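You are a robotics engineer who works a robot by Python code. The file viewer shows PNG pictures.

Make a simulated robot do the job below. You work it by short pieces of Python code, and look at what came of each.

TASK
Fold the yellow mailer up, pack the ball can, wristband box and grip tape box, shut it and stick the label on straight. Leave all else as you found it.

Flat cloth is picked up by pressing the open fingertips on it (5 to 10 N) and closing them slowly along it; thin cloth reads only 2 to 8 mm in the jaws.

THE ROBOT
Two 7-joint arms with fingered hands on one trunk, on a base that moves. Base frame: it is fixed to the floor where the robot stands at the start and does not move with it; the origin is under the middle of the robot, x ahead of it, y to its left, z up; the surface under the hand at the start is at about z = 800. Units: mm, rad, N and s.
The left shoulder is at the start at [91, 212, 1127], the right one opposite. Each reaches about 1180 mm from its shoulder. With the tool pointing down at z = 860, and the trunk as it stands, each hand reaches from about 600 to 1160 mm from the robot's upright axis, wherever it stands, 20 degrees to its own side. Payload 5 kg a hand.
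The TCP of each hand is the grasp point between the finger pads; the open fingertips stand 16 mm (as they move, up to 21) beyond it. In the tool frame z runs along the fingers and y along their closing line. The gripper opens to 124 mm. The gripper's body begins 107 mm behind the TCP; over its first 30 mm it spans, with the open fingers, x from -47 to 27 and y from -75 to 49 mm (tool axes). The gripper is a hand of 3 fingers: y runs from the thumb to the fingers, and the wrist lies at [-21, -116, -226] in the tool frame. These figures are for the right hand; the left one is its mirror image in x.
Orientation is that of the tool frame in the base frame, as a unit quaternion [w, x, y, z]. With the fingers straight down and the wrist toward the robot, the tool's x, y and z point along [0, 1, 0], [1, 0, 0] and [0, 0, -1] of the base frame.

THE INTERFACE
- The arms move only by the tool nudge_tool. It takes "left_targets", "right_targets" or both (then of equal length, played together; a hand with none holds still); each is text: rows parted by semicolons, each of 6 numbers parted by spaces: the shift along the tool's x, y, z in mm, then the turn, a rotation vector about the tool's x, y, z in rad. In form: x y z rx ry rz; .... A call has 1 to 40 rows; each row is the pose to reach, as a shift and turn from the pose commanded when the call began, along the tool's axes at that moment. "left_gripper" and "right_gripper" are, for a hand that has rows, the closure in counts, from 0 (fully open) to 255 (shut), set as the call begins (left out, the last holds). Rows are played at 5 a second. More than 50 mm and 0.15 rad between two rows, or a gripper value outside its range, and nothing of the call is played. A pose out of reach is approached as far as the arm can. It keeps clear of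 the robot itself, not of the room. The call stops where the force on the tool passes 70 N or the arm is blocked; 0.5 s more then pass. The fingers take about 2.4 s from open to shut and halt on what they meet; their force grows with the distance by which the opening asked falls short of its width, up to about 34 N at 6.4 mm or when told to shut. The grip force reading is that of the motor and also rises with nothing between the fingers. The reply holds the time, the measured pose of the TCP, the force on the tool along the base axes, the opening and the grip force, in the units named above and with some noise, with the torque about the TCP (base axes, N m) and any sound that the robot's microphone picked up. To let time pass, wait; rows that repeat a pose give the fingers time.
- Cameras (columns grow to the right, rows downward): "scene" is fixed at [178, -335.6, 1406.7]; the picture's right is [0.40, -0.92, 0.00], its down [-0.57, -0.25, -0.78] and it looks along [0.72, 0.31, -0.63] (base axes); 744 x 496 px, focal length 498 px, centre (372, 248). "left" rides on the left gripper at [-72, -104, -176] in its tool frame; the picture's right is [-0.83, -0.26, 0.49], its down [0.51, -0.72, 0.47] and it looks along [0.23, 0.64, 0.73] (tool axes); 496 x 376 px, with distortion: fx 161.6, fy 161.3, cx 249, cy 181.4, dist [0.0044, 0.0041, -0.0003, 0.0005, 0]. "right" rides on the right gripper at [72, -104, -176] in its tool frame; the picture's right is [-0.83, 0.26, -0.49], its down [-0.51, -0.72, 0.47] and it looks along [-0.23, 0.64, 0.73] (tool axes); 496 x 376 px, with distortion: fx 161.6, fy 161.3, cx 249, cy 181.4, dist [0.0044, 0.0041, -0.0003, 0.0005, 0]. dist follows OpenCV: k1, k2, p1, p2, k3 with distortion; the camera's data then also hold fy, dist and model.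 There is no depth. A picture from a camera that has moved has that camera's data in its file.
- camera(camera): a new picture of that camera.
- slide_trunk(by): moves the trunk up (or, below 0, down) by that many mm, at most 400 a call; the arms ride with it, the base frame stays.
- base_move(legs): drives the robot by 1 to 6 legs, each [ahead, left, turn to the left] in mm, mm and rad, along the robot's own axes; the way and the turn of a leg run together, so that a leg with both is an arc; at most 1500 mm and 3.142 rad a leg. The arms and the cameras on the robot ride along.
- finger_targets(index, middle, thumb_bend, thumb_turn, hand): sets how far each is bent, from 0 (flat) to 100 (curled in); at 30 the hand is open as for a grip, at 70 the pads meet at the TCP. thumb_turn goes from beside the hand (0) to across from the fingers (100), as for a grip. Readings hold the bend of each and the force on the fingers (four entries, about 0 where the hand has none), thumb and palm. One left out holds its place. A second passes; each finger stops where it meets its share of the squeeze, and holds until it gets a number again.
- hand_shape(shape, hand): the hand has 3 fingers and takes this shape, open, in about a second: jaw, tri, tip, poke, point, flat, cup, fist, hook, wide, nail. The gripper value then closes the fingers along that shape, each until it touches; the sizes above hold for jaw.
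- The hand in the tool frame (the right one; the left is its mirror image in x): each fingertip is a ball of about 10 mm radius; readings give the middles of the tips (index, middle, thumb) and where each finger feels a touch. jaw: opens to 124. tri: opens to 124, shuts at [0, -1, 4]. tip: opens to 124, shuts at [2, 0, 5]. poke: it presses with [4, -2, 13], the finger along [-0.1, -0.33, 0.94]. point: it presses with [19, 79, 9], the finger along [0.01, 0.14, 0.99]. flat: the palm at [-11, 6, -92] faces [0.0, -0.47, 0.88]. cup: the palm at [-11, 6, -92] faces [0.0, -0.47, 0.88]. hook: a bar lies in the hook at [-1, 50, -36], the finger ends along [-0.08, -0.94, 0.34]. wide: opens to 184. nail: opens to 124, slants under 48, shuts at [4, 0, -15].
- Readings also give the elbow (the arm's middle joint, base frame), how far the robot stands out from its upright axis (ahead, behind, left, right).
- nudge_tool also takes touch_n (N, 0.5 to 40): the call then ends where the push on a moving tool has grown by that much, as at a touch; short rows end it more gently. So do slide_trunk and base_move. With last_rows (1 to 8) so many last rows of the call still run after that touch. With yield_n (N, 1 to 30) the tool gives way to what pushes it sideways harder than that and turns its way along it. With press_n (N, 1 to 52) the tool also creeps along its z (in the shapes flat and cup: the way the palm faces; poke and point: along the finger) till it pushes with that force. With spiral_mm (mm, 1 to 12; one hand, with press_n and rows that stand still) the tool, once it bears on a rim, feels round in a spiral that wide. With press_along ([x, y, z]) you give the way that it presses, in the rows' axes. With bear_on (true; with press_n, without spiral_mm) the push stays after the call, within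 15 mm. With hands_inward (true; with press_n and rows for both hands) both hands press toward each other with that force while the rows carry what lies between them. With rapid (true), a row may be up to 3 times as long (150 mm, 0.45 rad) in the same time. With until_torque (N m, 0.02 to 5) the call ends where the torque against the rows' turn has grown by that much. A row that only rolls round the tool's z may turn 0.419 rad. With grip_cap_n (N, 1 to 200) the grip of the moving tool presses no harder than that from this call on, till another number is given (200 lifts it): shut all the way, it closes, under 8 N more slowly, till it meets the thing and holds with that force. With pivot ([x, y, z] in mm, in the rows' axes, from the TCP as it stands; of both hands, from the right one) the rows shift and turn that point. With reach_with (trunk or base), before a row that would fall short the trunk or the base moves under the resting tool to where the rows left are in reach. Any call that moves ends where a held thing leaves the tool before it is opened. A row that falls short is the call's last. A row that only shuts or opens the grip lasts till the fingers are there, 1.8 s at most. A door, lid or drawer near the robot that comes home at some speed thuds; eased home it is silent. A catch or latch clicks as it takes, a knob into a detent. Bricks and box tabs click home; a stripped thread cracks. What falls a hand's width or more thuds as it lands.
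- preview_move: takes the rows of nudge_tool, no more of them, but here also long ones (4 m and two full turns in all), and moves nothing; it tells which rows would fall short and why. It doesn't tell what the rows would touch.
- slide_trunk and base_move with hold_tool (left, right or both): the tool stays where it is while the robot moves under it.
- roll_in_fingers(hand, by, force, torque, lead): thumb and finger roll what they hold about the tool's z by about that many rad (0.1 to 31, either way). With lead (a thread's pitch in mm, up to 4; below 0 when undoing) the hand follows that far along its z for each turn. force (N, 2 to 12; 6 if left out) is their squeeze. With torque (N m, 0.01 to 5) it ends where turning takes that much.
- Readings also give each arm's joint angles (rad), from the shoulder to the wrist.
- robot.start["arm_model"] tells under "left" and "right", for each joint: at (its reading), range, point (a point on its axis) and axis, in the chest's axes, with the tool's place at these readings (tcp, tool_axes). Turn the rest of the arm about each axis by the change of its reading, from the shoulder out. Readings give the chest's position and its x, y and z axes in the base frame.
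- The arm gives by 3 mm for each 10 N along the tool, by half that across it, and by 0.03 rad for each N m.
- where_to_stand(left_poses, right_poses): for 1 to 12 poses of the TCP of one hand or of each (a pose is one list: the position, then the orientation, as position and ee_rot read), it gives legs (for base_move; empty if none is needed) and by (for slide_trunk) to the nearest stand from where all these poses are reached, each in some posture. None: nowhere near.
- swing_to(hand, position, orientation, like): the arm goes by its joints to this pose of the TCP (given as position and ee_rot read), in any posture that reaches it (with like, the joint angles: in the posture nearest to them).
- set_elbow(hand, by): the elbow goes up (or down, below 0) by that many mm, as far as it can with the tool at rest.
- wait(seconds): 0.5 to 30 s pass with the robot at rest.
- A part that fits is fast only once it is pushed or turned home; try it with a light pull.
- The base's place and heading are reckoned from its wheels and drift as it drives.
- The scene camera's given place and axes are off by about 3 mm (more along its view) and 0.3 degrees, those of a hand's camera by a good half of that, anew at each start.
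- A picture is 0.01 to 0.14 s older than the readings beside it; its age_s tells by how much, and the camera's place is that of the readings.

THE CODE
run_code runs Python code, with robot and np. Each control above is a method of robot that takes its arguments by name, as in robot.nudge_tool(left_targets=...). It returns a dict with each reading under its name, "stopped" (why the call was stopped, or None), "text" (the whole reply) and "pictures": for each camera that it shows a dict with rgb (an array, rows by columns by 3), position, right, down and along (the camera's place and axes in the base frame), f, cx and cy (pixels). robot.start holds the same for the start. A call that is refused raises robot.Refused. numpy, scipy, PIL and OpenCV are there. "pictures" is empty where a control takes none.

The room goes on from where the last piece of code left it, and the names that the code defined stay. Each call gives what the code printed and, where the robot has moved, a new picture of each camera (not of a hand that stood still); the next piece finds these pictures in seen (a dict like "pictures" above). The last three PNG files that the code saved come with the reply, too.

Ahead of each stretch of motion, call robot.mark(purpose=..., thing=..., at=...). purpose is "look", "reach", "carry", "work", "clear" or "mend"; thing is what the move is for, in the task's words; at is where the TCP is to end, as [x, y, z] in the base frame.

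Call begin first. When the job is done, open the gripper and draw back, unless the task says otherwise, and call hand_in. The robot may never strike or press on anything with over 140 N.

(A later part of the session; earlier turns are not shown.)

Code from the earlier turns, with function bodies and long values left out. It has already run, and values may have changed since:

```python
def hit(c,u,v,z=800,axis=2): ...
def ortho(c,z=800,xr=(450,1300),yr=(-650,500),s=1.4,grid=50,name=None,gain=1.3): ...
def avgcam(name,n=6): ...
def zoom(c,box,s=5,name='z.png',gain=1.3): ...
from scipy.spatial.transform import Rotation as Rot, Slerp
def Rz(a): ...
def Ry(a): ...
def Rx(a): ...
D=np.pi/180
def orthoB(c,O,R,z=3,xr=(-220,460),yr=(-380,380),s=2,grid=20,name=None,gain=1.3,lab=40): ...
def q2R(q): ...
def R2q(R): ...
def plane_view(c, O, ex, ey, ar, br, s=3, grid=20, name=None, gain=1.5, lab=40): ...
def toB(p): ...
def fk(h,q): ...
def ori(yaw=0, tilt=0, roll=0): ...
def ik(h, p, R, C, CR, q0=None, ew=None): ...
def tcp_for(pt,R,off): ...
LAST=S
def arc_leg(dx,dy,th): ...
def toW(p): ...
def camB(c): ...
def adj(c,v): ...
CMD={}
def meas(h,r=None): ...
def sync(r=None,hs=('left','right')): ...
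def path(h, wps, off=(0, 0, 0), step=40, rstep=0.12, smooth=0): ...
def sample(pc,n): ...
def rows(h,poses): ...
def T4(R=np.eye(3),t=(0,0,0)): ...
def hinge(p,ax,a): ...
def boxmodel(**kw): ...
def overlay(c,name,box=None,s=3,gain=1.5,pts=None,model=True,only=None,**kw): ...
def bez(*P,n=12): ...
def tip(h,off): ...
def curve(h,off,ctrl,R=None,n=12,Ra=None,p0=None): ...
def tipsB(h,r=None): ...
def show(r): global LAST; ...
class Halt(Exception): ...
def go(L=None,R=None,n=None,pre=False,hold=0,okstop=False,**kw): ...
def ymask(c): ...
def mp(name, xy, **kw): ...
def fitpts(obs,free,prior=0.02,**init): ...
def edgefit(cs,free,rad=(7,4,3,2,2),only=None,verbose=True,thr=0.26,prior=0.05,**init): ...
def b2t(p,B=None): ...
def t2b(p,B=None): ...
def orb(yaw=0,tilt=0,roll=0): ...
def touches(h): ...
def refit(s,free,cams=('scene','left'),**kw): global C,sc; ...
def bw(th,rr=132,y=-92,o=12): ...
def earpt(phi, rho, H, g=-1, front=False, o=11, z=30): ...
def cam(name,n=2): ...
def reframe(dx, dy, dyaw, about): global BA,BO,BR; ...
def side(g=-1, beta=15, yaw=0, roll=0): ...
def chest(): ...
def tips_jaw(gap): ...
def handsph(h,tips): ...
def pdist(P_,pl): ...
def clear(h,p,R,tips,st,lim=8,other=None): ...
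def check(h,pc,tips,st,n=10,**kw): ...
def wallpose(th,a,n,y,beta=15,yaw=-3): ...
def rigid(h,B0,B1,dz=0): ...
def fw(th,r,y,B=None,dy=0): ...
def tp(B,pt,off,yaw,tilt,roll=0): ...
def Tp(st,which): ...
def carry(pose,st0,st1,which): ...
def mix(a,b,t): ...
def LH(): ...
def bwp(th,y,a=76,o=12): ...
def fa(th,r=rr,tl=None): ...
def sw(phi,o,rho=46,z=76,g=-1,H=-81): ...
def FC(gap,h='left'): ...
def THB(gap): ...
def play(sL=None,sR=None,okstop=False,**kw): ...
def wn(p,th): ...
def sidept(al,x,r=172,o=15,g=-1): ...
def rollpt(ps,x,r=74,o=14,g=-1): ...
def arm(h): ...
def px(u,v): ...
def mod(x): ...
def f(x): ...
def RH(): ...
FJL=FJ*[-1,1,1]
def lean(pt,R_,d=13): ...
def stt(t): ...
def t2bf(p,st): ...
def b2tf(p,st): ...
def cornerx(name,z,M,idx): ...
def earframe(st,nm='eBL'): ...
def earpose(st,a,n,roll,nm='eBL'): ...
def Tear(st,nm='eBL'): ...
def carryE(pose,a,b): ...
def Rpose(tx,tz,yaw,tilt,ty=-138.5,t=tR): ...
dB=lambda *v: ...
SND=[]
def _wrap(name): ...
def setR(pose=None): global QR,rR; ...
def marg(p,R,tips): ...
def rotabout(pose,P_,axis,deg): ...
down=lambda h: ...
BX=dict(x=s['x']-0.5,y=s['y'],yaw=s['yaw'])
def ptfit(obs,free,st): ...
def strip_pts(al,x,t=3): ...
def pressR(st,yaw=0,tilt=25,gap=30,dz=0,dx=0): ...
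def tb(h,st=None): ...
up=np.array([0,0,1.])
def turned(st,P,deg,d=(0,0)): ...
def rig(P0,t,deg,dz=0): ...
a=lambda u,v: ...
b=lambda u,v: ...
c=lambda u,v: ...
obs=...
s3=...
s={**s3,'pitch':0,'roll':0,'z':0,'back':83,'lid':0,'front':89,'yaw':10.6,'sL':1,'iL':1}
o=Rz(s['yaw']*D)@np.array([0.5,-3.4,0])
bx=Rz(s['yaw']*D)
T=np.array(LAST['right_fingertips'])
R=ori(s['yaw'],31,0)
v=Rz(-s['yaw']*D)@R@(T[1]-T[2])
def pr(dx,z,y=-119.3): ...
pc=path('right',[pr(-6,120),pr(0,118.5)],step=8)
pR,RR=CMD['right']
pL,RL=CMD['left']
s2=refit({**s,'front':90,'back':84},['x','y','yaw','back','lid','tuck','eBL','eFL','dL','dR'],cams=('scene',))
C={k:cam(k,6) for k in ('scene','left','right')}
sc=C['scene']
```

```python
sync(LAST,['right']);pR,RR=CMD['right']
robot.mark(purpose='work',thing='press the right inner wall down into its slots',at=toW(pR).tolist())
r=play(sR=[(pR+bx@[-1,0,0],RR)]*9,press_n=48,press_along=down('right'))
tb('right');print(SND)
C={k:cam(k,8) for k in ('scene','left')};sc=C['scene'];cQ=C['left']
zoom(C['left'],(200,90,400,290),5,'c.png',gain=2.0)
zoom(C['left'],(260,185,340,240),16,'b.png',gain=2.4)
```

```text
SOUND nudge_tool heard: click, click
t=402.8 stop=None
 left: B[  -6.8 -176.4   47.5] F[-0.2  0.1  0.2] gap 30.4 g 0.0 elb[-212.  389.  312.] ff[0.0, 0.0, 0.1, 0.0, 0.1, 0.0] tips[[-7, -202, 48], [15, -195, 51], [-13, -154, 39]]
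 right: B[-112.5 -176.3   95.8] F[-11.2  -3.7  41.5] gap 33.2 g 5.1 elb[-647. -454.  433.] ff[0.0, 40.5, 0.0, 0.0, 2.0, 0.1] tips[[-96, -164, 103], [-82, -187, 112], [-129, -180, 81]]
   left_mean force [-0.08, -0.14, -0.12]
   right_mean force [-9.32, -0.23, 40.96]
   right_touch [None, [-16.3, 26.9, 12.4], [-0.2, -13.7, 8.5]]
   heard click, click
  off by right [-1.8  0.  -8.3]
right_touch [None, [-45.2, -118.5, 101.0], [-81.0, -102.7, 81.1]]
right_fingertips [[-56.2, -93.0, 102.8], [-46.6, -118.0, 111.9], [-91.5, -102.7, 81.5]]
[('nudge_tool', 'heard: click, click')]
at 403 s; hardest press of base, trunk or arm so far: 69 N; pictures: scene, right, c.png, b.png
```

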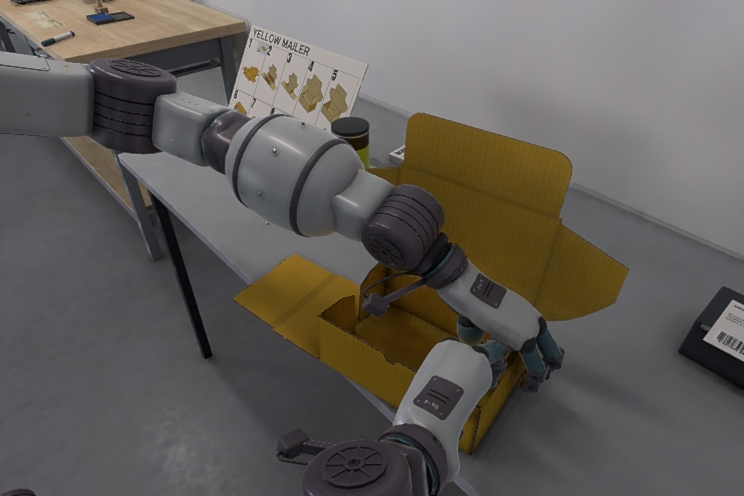

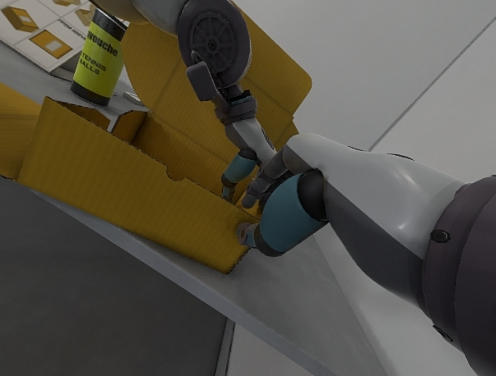

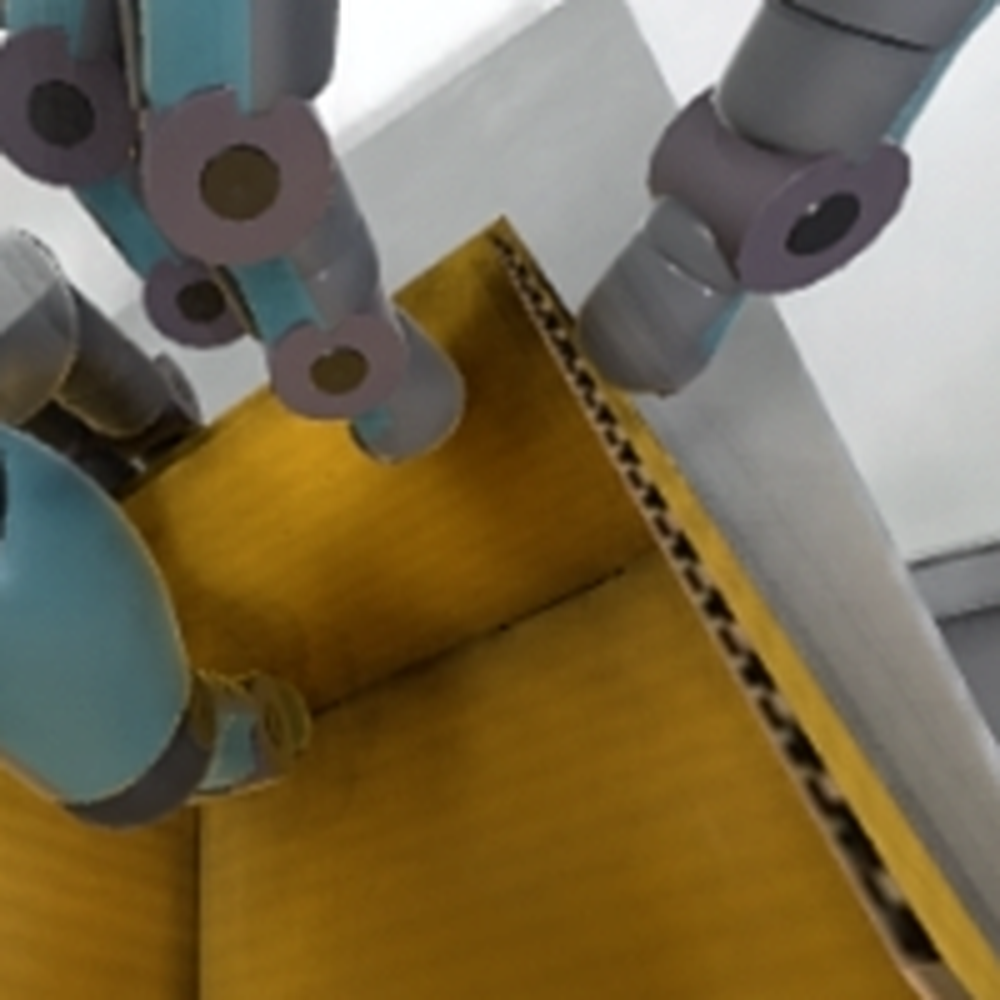

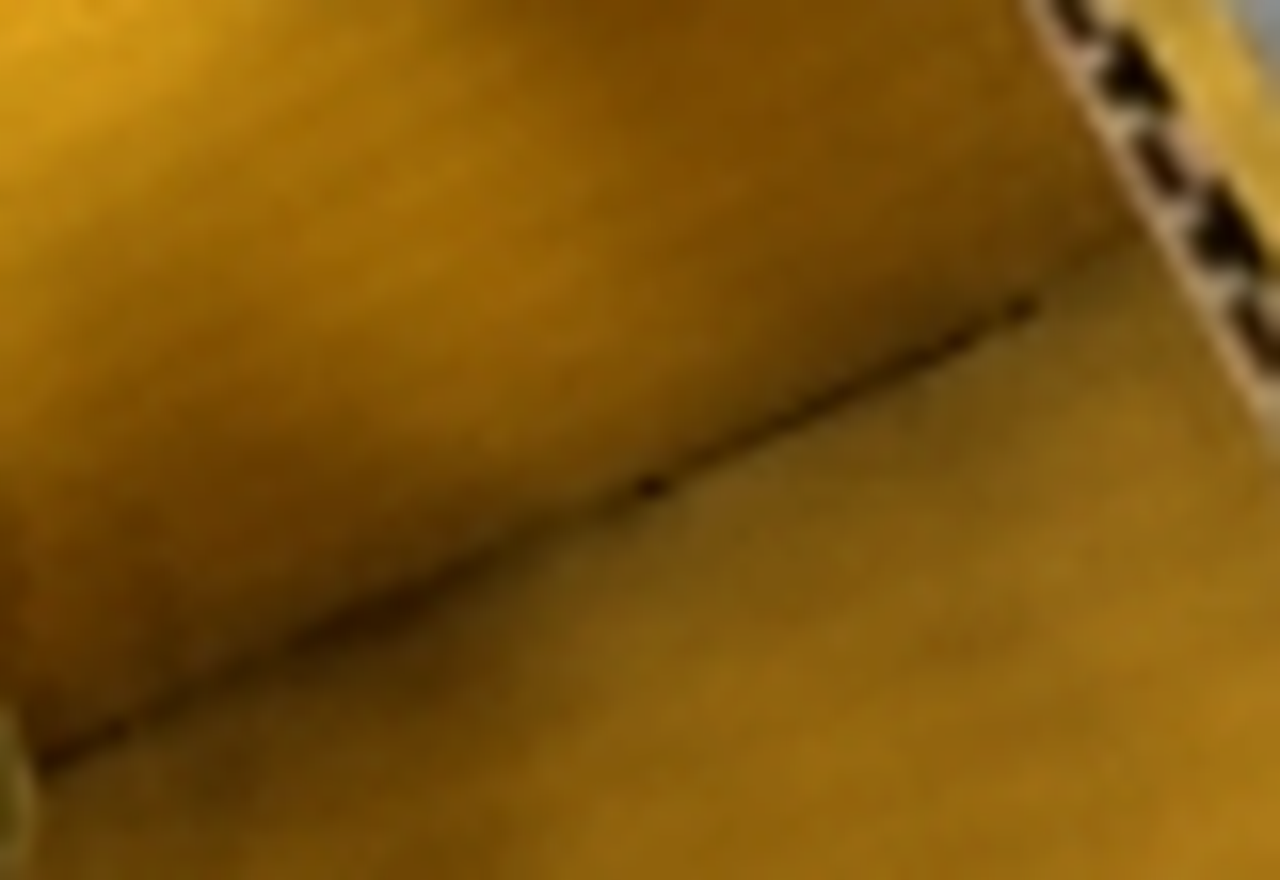

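```python
s.update(x=-58.6,y=-61.0,yaw=10.6,back=83,front=90.5,lid=1,eBL=94,eFL=94,sL=0,iL=0);BX.update(x=s['x'],y=s['y'],yaw=s['yaw']);bx=Rz(s['yaw']*D)
sync(LAST,['left']);pL,RL=CMD['left']
bp=lambda x,y,z:b2tf(np.array([x,y,z],float),s)
def fpose(P_,R,off=None): 
    off=FJL if off is None else off
    return (np.array(P_)-R@off,R)
q1=pL+up*70+bx@[-2,0,0]
Ra=orb(-16,86);sl=Slerp([0,1],Rot.from_matrix(np.array([RL,Ra])))
ptsB=bez(q1,pL+up*120+bx@[-4,10,0],bp(-60,90,260),bp(-210,290,130),fpose(bp(-118,297,-33),Ra)[0]+np.array([0,0,0.]),n=16)
Ls=np.cumsum([np.linalg.norm(b_-a_) for a_,b_ in zip([q1]+ptsB[:-1],ptsB)]);Ls/=Ls[-1]
w=[(q1,RL)]+[(p,sl(float(np.clip((t-0.06)/0.8,0,1))).as_matrix()) for p,t in zip(ptsB,Ls)]+[fpose(bp(-50,297,-30),Ra)]
pcA=path('left',w,step=45,rstep=0.14);n=int(np.ceil(pcA[1][-1]));print(n)
Cc,CR=chest();q=np.array(LAST['left_joint angles'])
for i,(p,R) in enumerate(sample(pcA,n)):
    g=min(124,30+11*(i+1)) 
    q,e,pts=ik('left',p,R,Cc,CR,q0=q)
    print(i,t2bf(p+R@FJL,s).round(),clear('left',p,R,tips_jaw(g),s,lim=10,other=RH()),'elb',pts[3].round(),'wr',pts[5].round(),round(e))
go(L=pcA,pre=True)
```

```text
18
0 [  40. -192.  104.] [] elb [-210.  395.  337.] wr [-68. -21. 283.] 0
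1 [  37. -184.  145.] [] elb [-203.  408.  358.] wr [-73. -14. 324.] 0
2 [  24. -151.  173.] ['otherhand:idx 7'] elb [-204.  453.  346.] wr [-106.   21.  339.] 0
3 [  11. -111.  194.] ['otherhand:idxT 9'] elb [-222.  497.  301.] wr [-157.   61.  334.] 0
4 [ -5. -68. 209.] [] elb [-250.  534.  254.] wr [-207.   98.  320.] 0
5 [-23. -25. 217.] [] elb [-286.  565.  207.] wr [-257.  132.  298.] 0
6 [-41.  19. 220.] [] elb [-332.  592.  163.] wr [-304.  162.  268.] 0
7 [-59.  63. 216.] [] elb [-387.  616.  125.] wr [-349.  188.  232.] 0
8 [-78. 106. 207.] [] elb [-446.  639.   96.] wr [-389.  210.  190.] 0
9 [-95. 147. 191.] [] elb [-497.  659.   81.] wr [-424.  227.  142.] 0
10 [-111.  186.  169.] [] elb [-530.  674.   76.] wr [-453.  238.   88.] 0
11 [-124.  221.  140.] [] elb [-550.  678.   72.] wr [-474.  244.   30.] 0
12 [-133.  251.  106.] [] elb [-563.  669.   64.] wr [-485.  243.  -32.] 0
13 [-137.  276.   68.] [] elb [-573.  649.   51.] wr [-488.  239.  -93.] 0
14 [-134.  290.   27.] [] elb [-575.  632.   43.] wr [-483.  241. -143.] 0
15 [-123.  295.  -15.] [] elb [-573.  617.   37.] wr [-473.  247. -186.] 0
16 [-93. 297. -32.] [] elb [-560.  609.   37.] wr [-445.  254. -203.] 0
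17 [-50. 297. -30.] ['iL:mid 6', 'table:midT 7'] elb [-539.  607.   42.] wr [-402.  262. -201.] 0
18 every row is in reach
at 403 s; hardest press of base, trunk or arm so far: 69 N; pictures: scene
```

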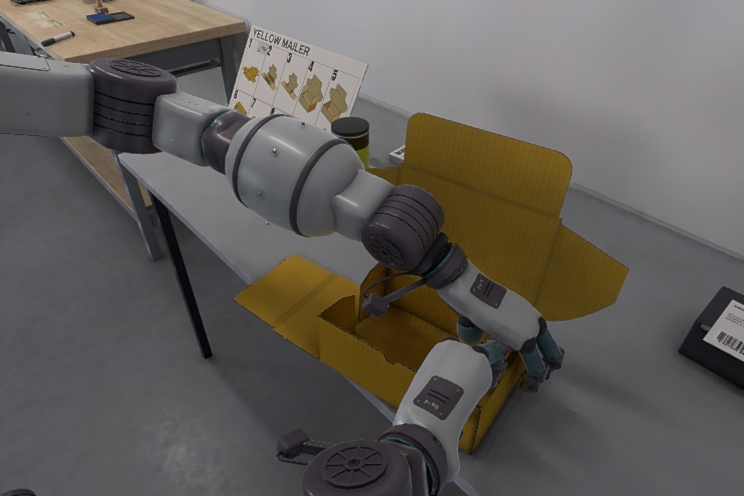

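```python
sync(LAST,['right']);pR,RR=CMD['right']
robot.mark(purpose='work',thing='hold the mailer by its right wall',at=toW(pR).tolist())
r=play(sR=[(pR+bx@[-2.5,-0.5,0],RR)]*6,press_n=14,press_along=down('right'))
tb('right')
sync(LAST,['left']);pL,RL=CMD['left']
q1=pL+up*70+bx@[1,0,0];sl=Slerp([0,1],Rot.from_matrix(np.array([RL,Ra])))
ptsB=bez(q1,pL+up*110+bx@[14,25,0],bp(-30,110,250),bp(-215,290,130),fpose(bp(-118,297,-33),Ra)[0],n=16)
Ls=np.cumsum([np.linalg.norm(b_-a_) for a_,b_ in zip([q1]+ptsB[:-1],ptsB)]);Ls/=Ls[-1]
w=[(q1,RL)]+[(p,sl(float(np.clip((t-0.06)/0.8,0,1))).as_matrix()) for p,t in zip(ptsB,Ls)]+[fpose(bp(-52,297,-33),Ra)]
pcA=path('left',w,step=45,rstep=0.14);n=int(np.ceil(pcA[1][-1]));bad=0
for i,(p,R) in enumerate(sample(pcA,n)):
    o=clear('left',p,R,tips_jaw(min(124,30+11*(i+1))),s,lim=8,other=RH())
    if o: print(i,o);bad+=min(float(x.split()[-1]) for x in o)<4
if not bad:
    robot.mark(purpose='reach',thing='left side wall of the mailer',at=toW(w[-1][0]).tolist())
    r=go(L=pcA,left_gripper=83,grip_cap_n=200)
    tb('left');print(LAST['left_fingertips'])
```

```text
t=404.4 stop=None
 left: B[  -6.1 -175.7   45.5] F[-0.5 -1.3 -0.6] gap 30.4 g 0.0 elb[-213.  389.  313.] ff[0.1, 0.0, 0.0, 0.0, 0.0, 0.0] tips[[-6, -202, 46], [16, -195, 49], [-12, -153, 37]]
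 right: B[-111.4 -177.6   99.5] F[-4.9  0.2 15.9] gap 31.5 g 5.1 elb[-646. -457.  440.] ff[0.0, 16.4, 0.1, 0.0, 0.5, 0.1] tips[[-95, -165, 106], [-82, -189, 112], [-127, -181, 86]]
   left_mean force [-0.07, -0.07, -0.18]
   right_mean force [-4.62, 1.42, 20.4]
   right_touch [None, [-16.8, 26.1, 13.7], [-0.1, -12.5, 8.6]]
  off by right [ 3.5 -0.3  3.7]
right_touch [None, [-43.9, -121.6, 102.0], [-79.3, -105.1, 85.6]]
right_fingertips [[-55.0, -95.7, 106.1], [-46.8, -121.1, 112.4], [-89.2, -105.2, 85.6]]
t=408.5 stop=None
 left: B[-171.3  218.3 -104.9] F[-0.3  0.2  0.4] gap 119.2 g 0.1 elb[-563.  599.   29.] ff[0.0, 0.1, 0.1, 0.1, 0.0, 0.1] tips[[-164, 209, -35], [-160, 233, -34], [-175, 218, -177]]
 right: B[-111.6 -177.8   99.6] F[-3.  -0.2 17.2] gap 31.6 g 4.4 elb[-646. -457.  440.] ff[0.0, 17.6, 0.1, 0.0, 0.4, 0.1] tips[[-95, -165, 106], [-82, -189, 112], [-128, -181, 86]]
   right_touch [None, [-16.7, 26.8, 15.4], [0.4, -12.3, 8.2]]
left_fingertips [[-53.5, 284.4, -34.7], [-45.4, 307.2, -33.7], [-62.9, 295.8, -176.7]]
[[-9.2, 70.6, 3.6], [15.0, 71.8, 5.1], [0.0, -71.9, 1.7]]
at 409 s; hardest press of base, trunk or arm so far: 69 N; pictures: scene, right, left
```

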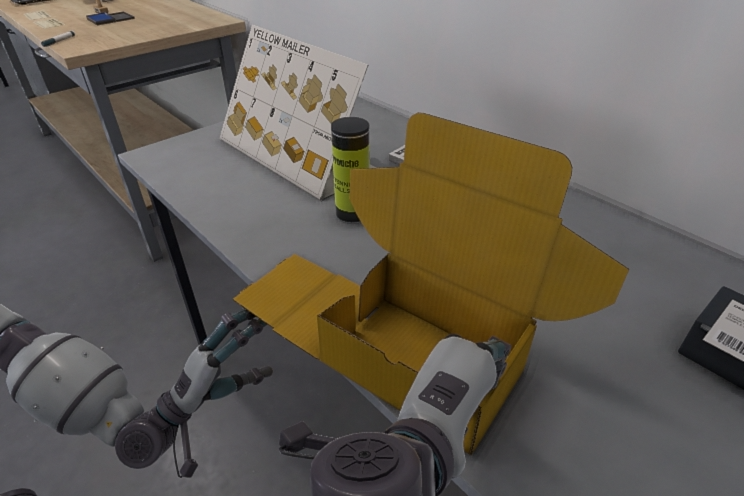

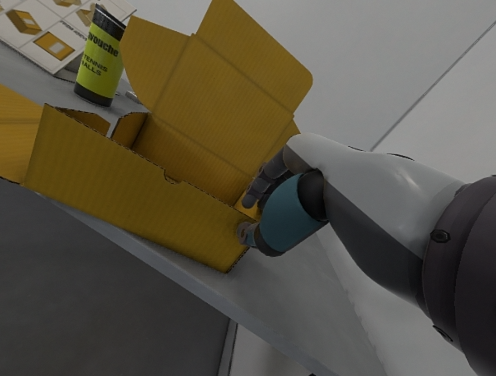

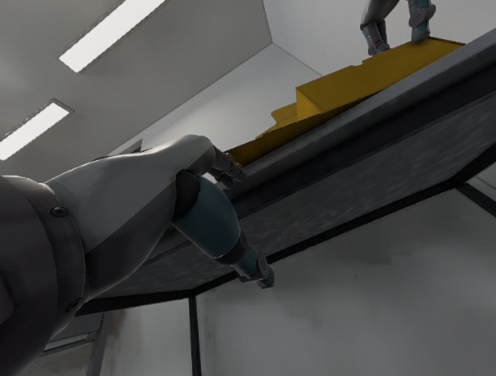

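```python
s=refit({**s,'back':84},['x','y','yaw','back','front','lid','tuck','eBL','eFL','sL','iL','dL','dR'],cams=('scene',))
overlay(sc,'a.png',(220,90,660,480),3,**s)
s.update(x=round((s['x']-58.6)/2,1),y=round((s['y']-61.5)/2,1));BX.update(x=s['x'],y=s['y'],yaw=s['yaw']);bx=Rz(s['yaw']*D)
RA=[(0,-52,16,86),(12,-49,19,86),(25,-44,23,86),(38,-38,29,82),(50,-28,34,75),(62,-8,39,67),(75,12,43,58),(88,26,47,50)]
def raisepose(al,x,yaw,tilt,r=171,o=19):
    return fpose(sidept(al,x,r,o,+1),orb(-yaw,tilt))
Cc,CR=chest();q=np.array(LAST['left_joint angles'])
for t in RA:
    p,R=raisepose(*t);q,e,pts=ik('left',p,R,Cc,CR,q0=q)
    print(t,t2bf(p+R@FJL,s).round(),clear('left',p,R,tips_jaw(122),{**s,'sL':t[0],'iL':0},lim=12,other=RH()),'elb',pts[3].round(),'wr',pts[5].round(),round(e))
```

```text
{'x': -56.4, 'y': -63.5, 'yaw': 11.7, 'back': 84.6, 'front': 93.1, 'lid': 0.9, 'tuck': -8.1, 'eBL': 93.9, 'eFL': 94.0, 'sL': 3.7, 'iL': -1.2, 'dL': -0.6, 'dR': -12.8} n [177] med 0.38
(0, -52, 16, 86) [-52. 298. -18.] ['iL:mid -6'] elb [-569.  604.   32.] wr [-409.  255. -188.] 0
(12, -49, 19, 86) [-49. 298.  18.] ['iL:mid -1'] elb [-564.  631.   44.] wr [-404.  268. -152.] 0
(25, -44, 23, 86) [-44. 290.  57.] ['iL:idx 1'] elb [-553.  654.   57.] wr [-394.  277. -114.] 0
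(38, -38, 29, 82) [-38. 273.  92.] ['iL:idx 1'] elb [-542.  682.   76.] wr [-387.  290.  -62.] 0
(50, -28, 34, 75) [-28. 251. 120.] ['iL:idxT 0'] elb [-530.  703.   93.] wr [-380.  297.   -1.] 0
(62, -8, 39, 67) [ -8. 224. 144.] ['iL:idxT -0'] elb [-502.  717.  113.] wr [-356.  302.   61.] 0
(75, 12, 43, 58) [ 12. 190. 162.] ['iL:idxT -1'] elb [-449.  719.  144.] wr [-326.  294.  125.] 0
(88, 26, 47, 50) [ 26. 152. 172.] ['iL:idxT -1'] elb [-390.  710.  181.] wr [-295.  277.  176.] 0
at 409 s; hardest press of base, trunk or arm so far: 69 N; pictures: a.png
```

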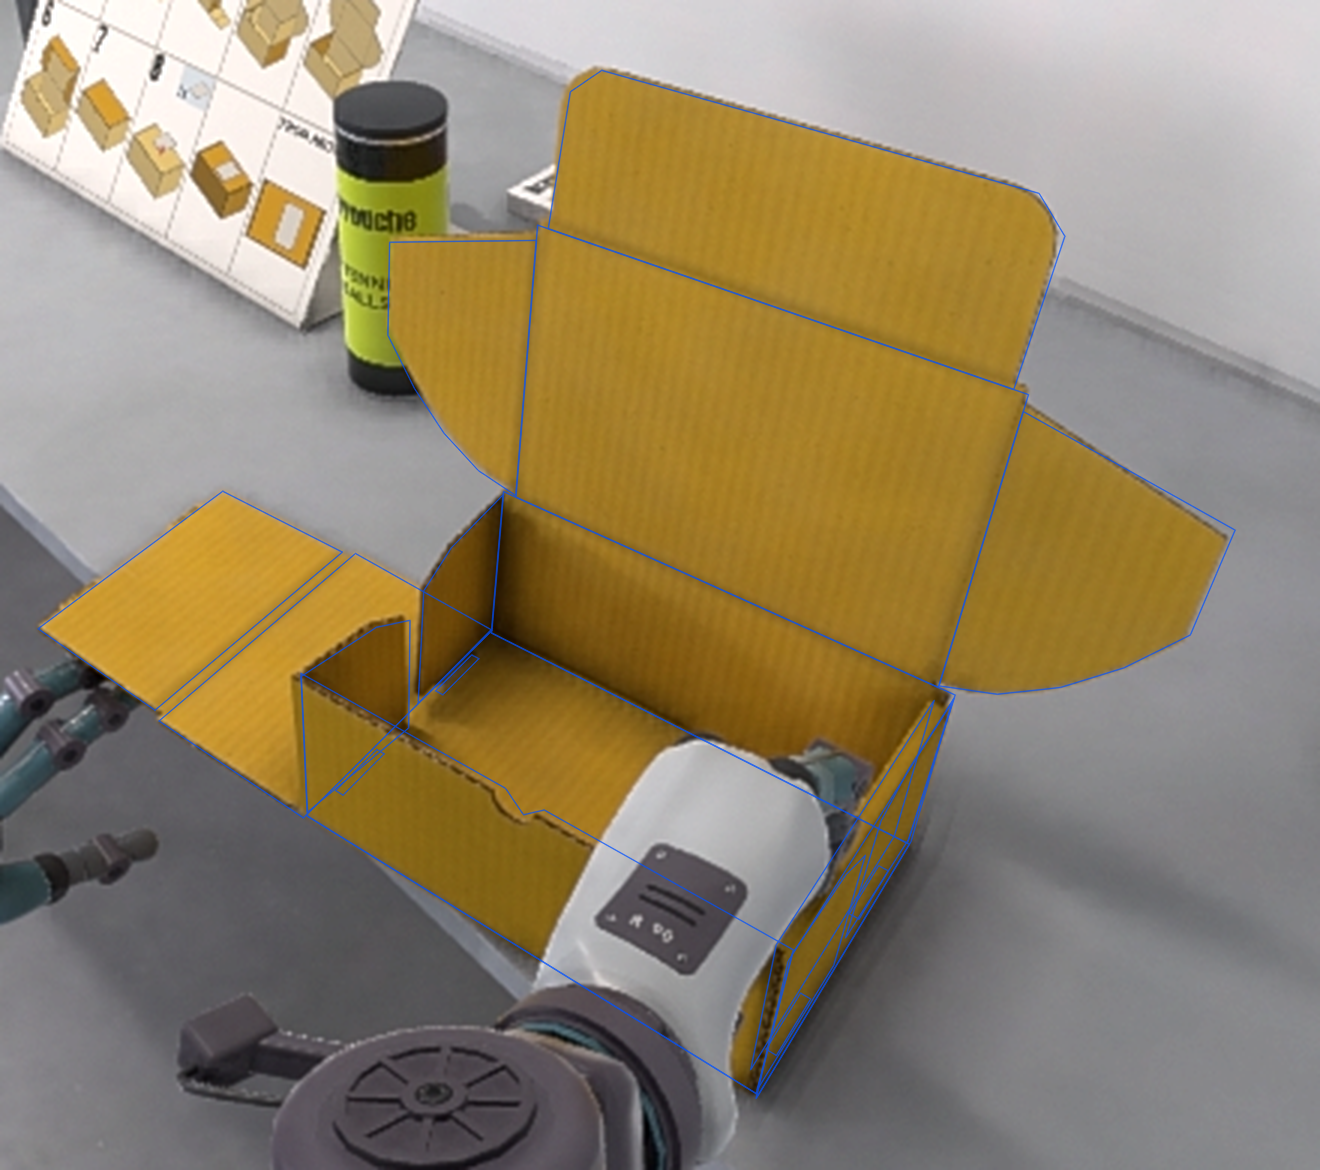

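```python
s.update(x=-57.8,y=-62.0,yaw=11.0,front=91,lid=0,tuck=0,dR=-4);BX.update(x=s['x'],y=s['y'],yaw=s['yaw']);bx=Rz(s['yaw']*D)
w=[raisepose(*t) for t in RA]
pc=path('left',w,step=32,rstep=0.10)
robot.mark(purpose='work',thing='left side wall of the mailer, folded up',at=toW(w[-1][0]).tolist())
r=go(L=pc)
tb('left');tb('right')
s=refit({**s,'sL':84,'iL':15},['x','y','back','sL','iL'],cams=('scene','right'))
overlay(sc,'a.png',(220,90,660,480),3,**s)
overlay(C['right'],'b.png',(0,0,330,300),4,**s)
```

```text
t=411.3 stop=None
 left: B[-104.3  116.9  120.1] F[-0.8 -0.2  0.4] gap 116.7 g 0.1 elb[-409.  706.  163.] ff[0.5, 0.0, 0.0, 0.1, 0.0, 0.1] tips[[-70, 82, 171], [-55, 100, 172], [-141, 143, 62]]
 right: B[-111.5 -177.5   99.5] F[-2.9  0.1 17.6] gap 31.4 g 4.9 elb[-646. -457.  440.] ff[0.0, 16.9, 0.0, 0.0, 0.4, 0.0] tips[[-95, -165, 106], [-82, -188, 112], [-128, -181, 86]]
   left_touch [[-13.9, 80.0, 9.7], None, None]
   right_touch [None, [-17.3, 27.1, 14.5], [0.6, -12.3, 7.7]]
left_touch [[18.8, 132.4, 175.4], None, None]
left_fingertips [[15.6, 143.8, 171.1], [33.8, 158.5, 171.8], [-42.4, 217.5, 62.4]]
right_touch [None, [-44.1, -120.5, 101.8], [-81.1, -102.7, 86.4]]
right_fingertips [[-56.4, -94.0, 106.1], [-47.7, -119.4, 112.1], [-91.3, -103.4, 86.4]]
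{'x': -57.7, 'y': -64.0, 'back': 86.0, 'sL': 85.2, 'iL': 10.4} n [120, 110] med 0.48
at 412 s; hardest press of base, trunk or arm so far: 69 N; pictures: scene, left, a.png, b.png
```

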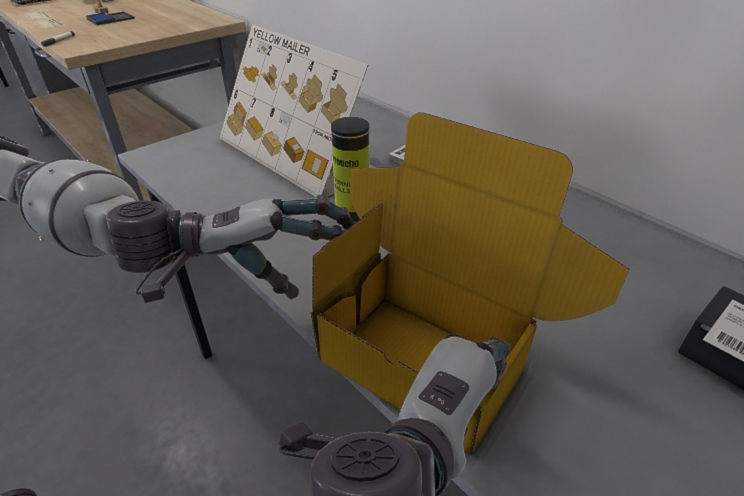

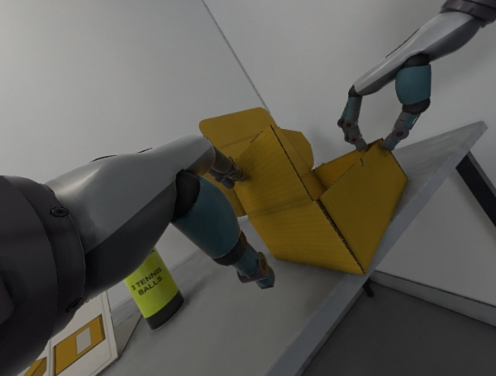

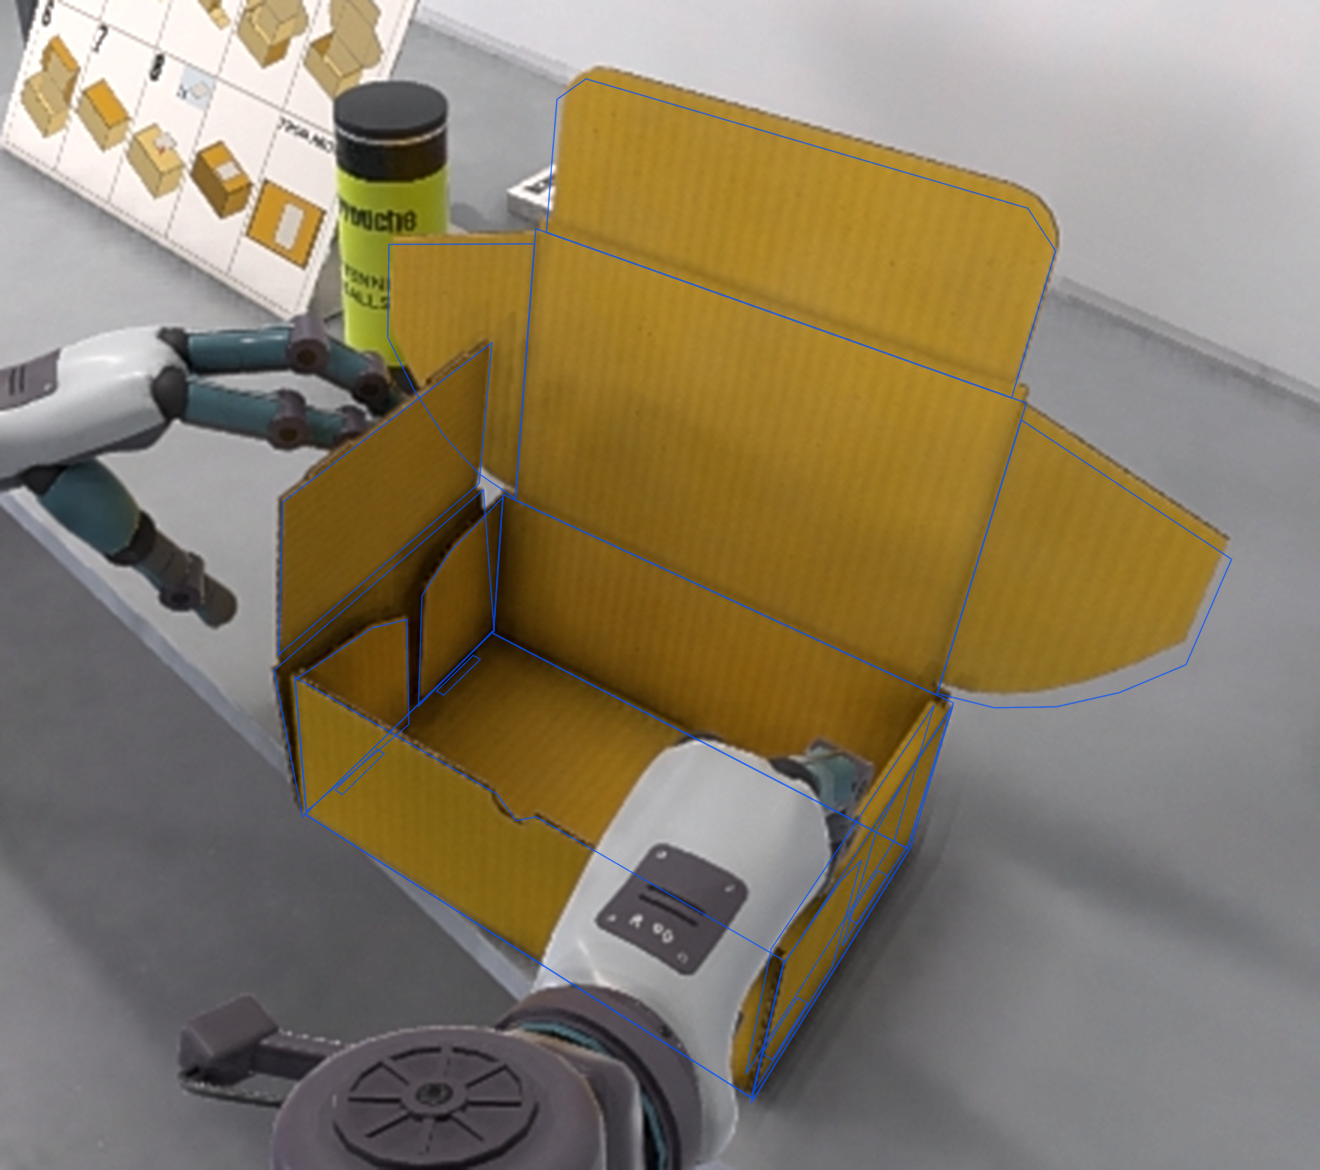

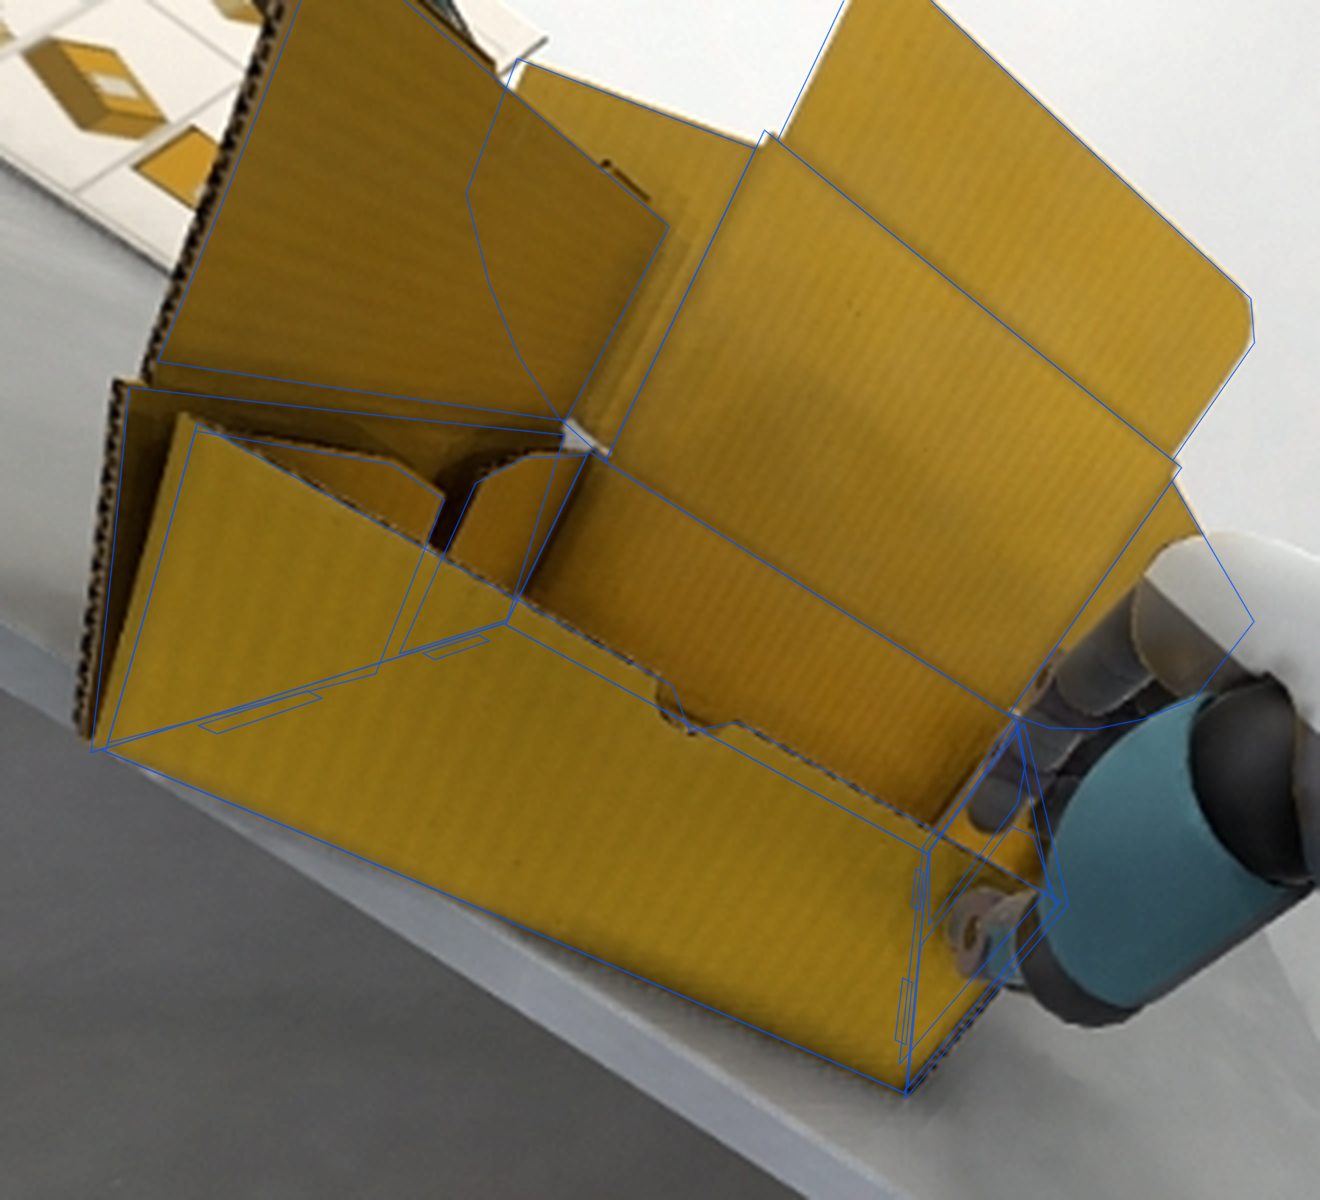

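```python
s.update(back=84,x=-57.8,y=-62.5)
BX.update(x=s['x'],y=s['y'],yaw=s['yaw'])
RO=[(4,27,49,48,108),(18,27,54,44,92),(33,26,59,40,80),(47,22,65,37,80),(60,17,71,34,80),(74,12,77,30,80),(87,8,83,27,80),(99,8,87,21,74),(111,8,90,15,69)]
def rollpose(ps,x,yaw,tilt,gap,r=72,o=14):
    return fpose(rollpt(ps,x,r,o,+1),orb(-yaw,tilt),FC(gap,'left'))
for t in RO:
    p,R=rollpose(*t);T=tips_jaw(t[4])*[-1,1,1]
    print(t,[t2bf(p+R@k,s).round().astype(int).tolist() for k in T],clear('left',p,R,tips_jaw(t[4]),{**s,'sL':90,'iL':t[0]},lim=12,other=RH()))
```

```text
(4, 27, 49, 48, 108) [[18, 125, 177], [36, 141, 177], [-33, 196, 83]] ['iL:idxT -9']
(18, 27, 54, 44, 92) [[17, 108, 177], [37, 122, 177], [-24, 179, 100]] ['iL:idxT -8']
(33, 26, 59, 40, 80) [[15, 90, 172], [37, 103, 172], [-17, 161, 109]] ['iL:idxT -7']
(47, 22, 65, 37, 80) [[11, 76, 163], [33, 86, 163], [-16, 153, 105]] ['iL:idxT -5']
(60, 17, 71, 34, 80) [[5, 65, 152], [29, 73, 152], [-14, 147, 98]] ['sL:thT 8', 'iL:idxT -4']
(74, 12, 77, 30, 80) [[0, 56, 137], [24, 61, 137], [-11, 143, 89]] ['eFL:thT 10', 'sL:thT 5', 'iL:idxT -2']
(87, 8, 83, 27, 80) [[-4, 51, 122], [20, 54, 122], [-7, 142, 78]] ['eFL:thT 9', 'sL:thT 3', 'iL:idxT -2']
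(99, 8, 87, 21, 74) [[-4, 50, 107], [20, 51, 107], [0, 139, 75]] ['eFL:thT 7', 'eBL:thT 10', 'sL:thT 0', 'iL:midT -1']
(111, 8, 90, 15, 69) [[-4, 52, 91], [20, 52, 91], [4, 138, 70]] ['eFL:thT 8', 'eBL:thT 7', 'sL:thT -0', 'iL:midT -1']
at 412 s; hardest press of base, trunk or arm so far: 69 N; pictures: none, as the robot has not moved
```

```python
w=[rollpose(*t) for t in RO[:7]]
pc=path('left',w,step=22,rstep=0.11)
robot.mark(purpose='work',thing='left inner wall, rolled over the ears',at=toW(w[-1][0]).tolist())
r=go(L=pc,left_gripper=144)
tb('left');tb('right')
C={k:cam(k,3) for k in ('scene','left','right')};sc=C['scene']
zoom(sc,(220,150,560,480),3.5,'a.png',gain=1.6)
zoom(C['right'],(0,0,330,300),4,'b.png',gain=2.0)
```

```text
t=414.2 stop=None
 left: B[-77.9  35.2 109.3] F[ 0.5 -0.6  2. ] gap 81.7 g 0.0 elb[-225.  637.  419.] ff[0.0, 1.5, 0.0, 0.0, 0.0, 0.0] tips[[-71, -12, 128], [-50, -4, 129], [-92, 76, 82]]
 right: B[-113.  -178.6   99.6] F[-1.6 -2.7 16.4] gap 31.4 g 4.9 elb[-646. -457.  440.] ff[0.0, 16.4, 0.1, 0.0, 0.1, 0.0] tips[[-97, -166, 106], [-83, -190, 112], [-129, -182, 86]]
   left_touch [None, [9.3, 49.2, 16.1], None]
   right_touch [None, [-17.3, 27.2, 15.4], None]
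left_touch [None, [14.1, 50.2, 117.8], None]
left_fingertips [[-3.6, 52.0, 127.5], [19.1, 55.6, 128.7], [-7.0, 142.6, 82.0]]
right_touch [None, [-45.3, -121.1, 101.3], None]
right_fingertips [[-57.9, -94.5, 106.2], [-49.4, -119.9, 112.3], [-92.9, -103.6, 86.5]]
at 414 s; hardest press of base, trunk or arm so far: 69 N; pictures: scene, left, a.png, b.png
```

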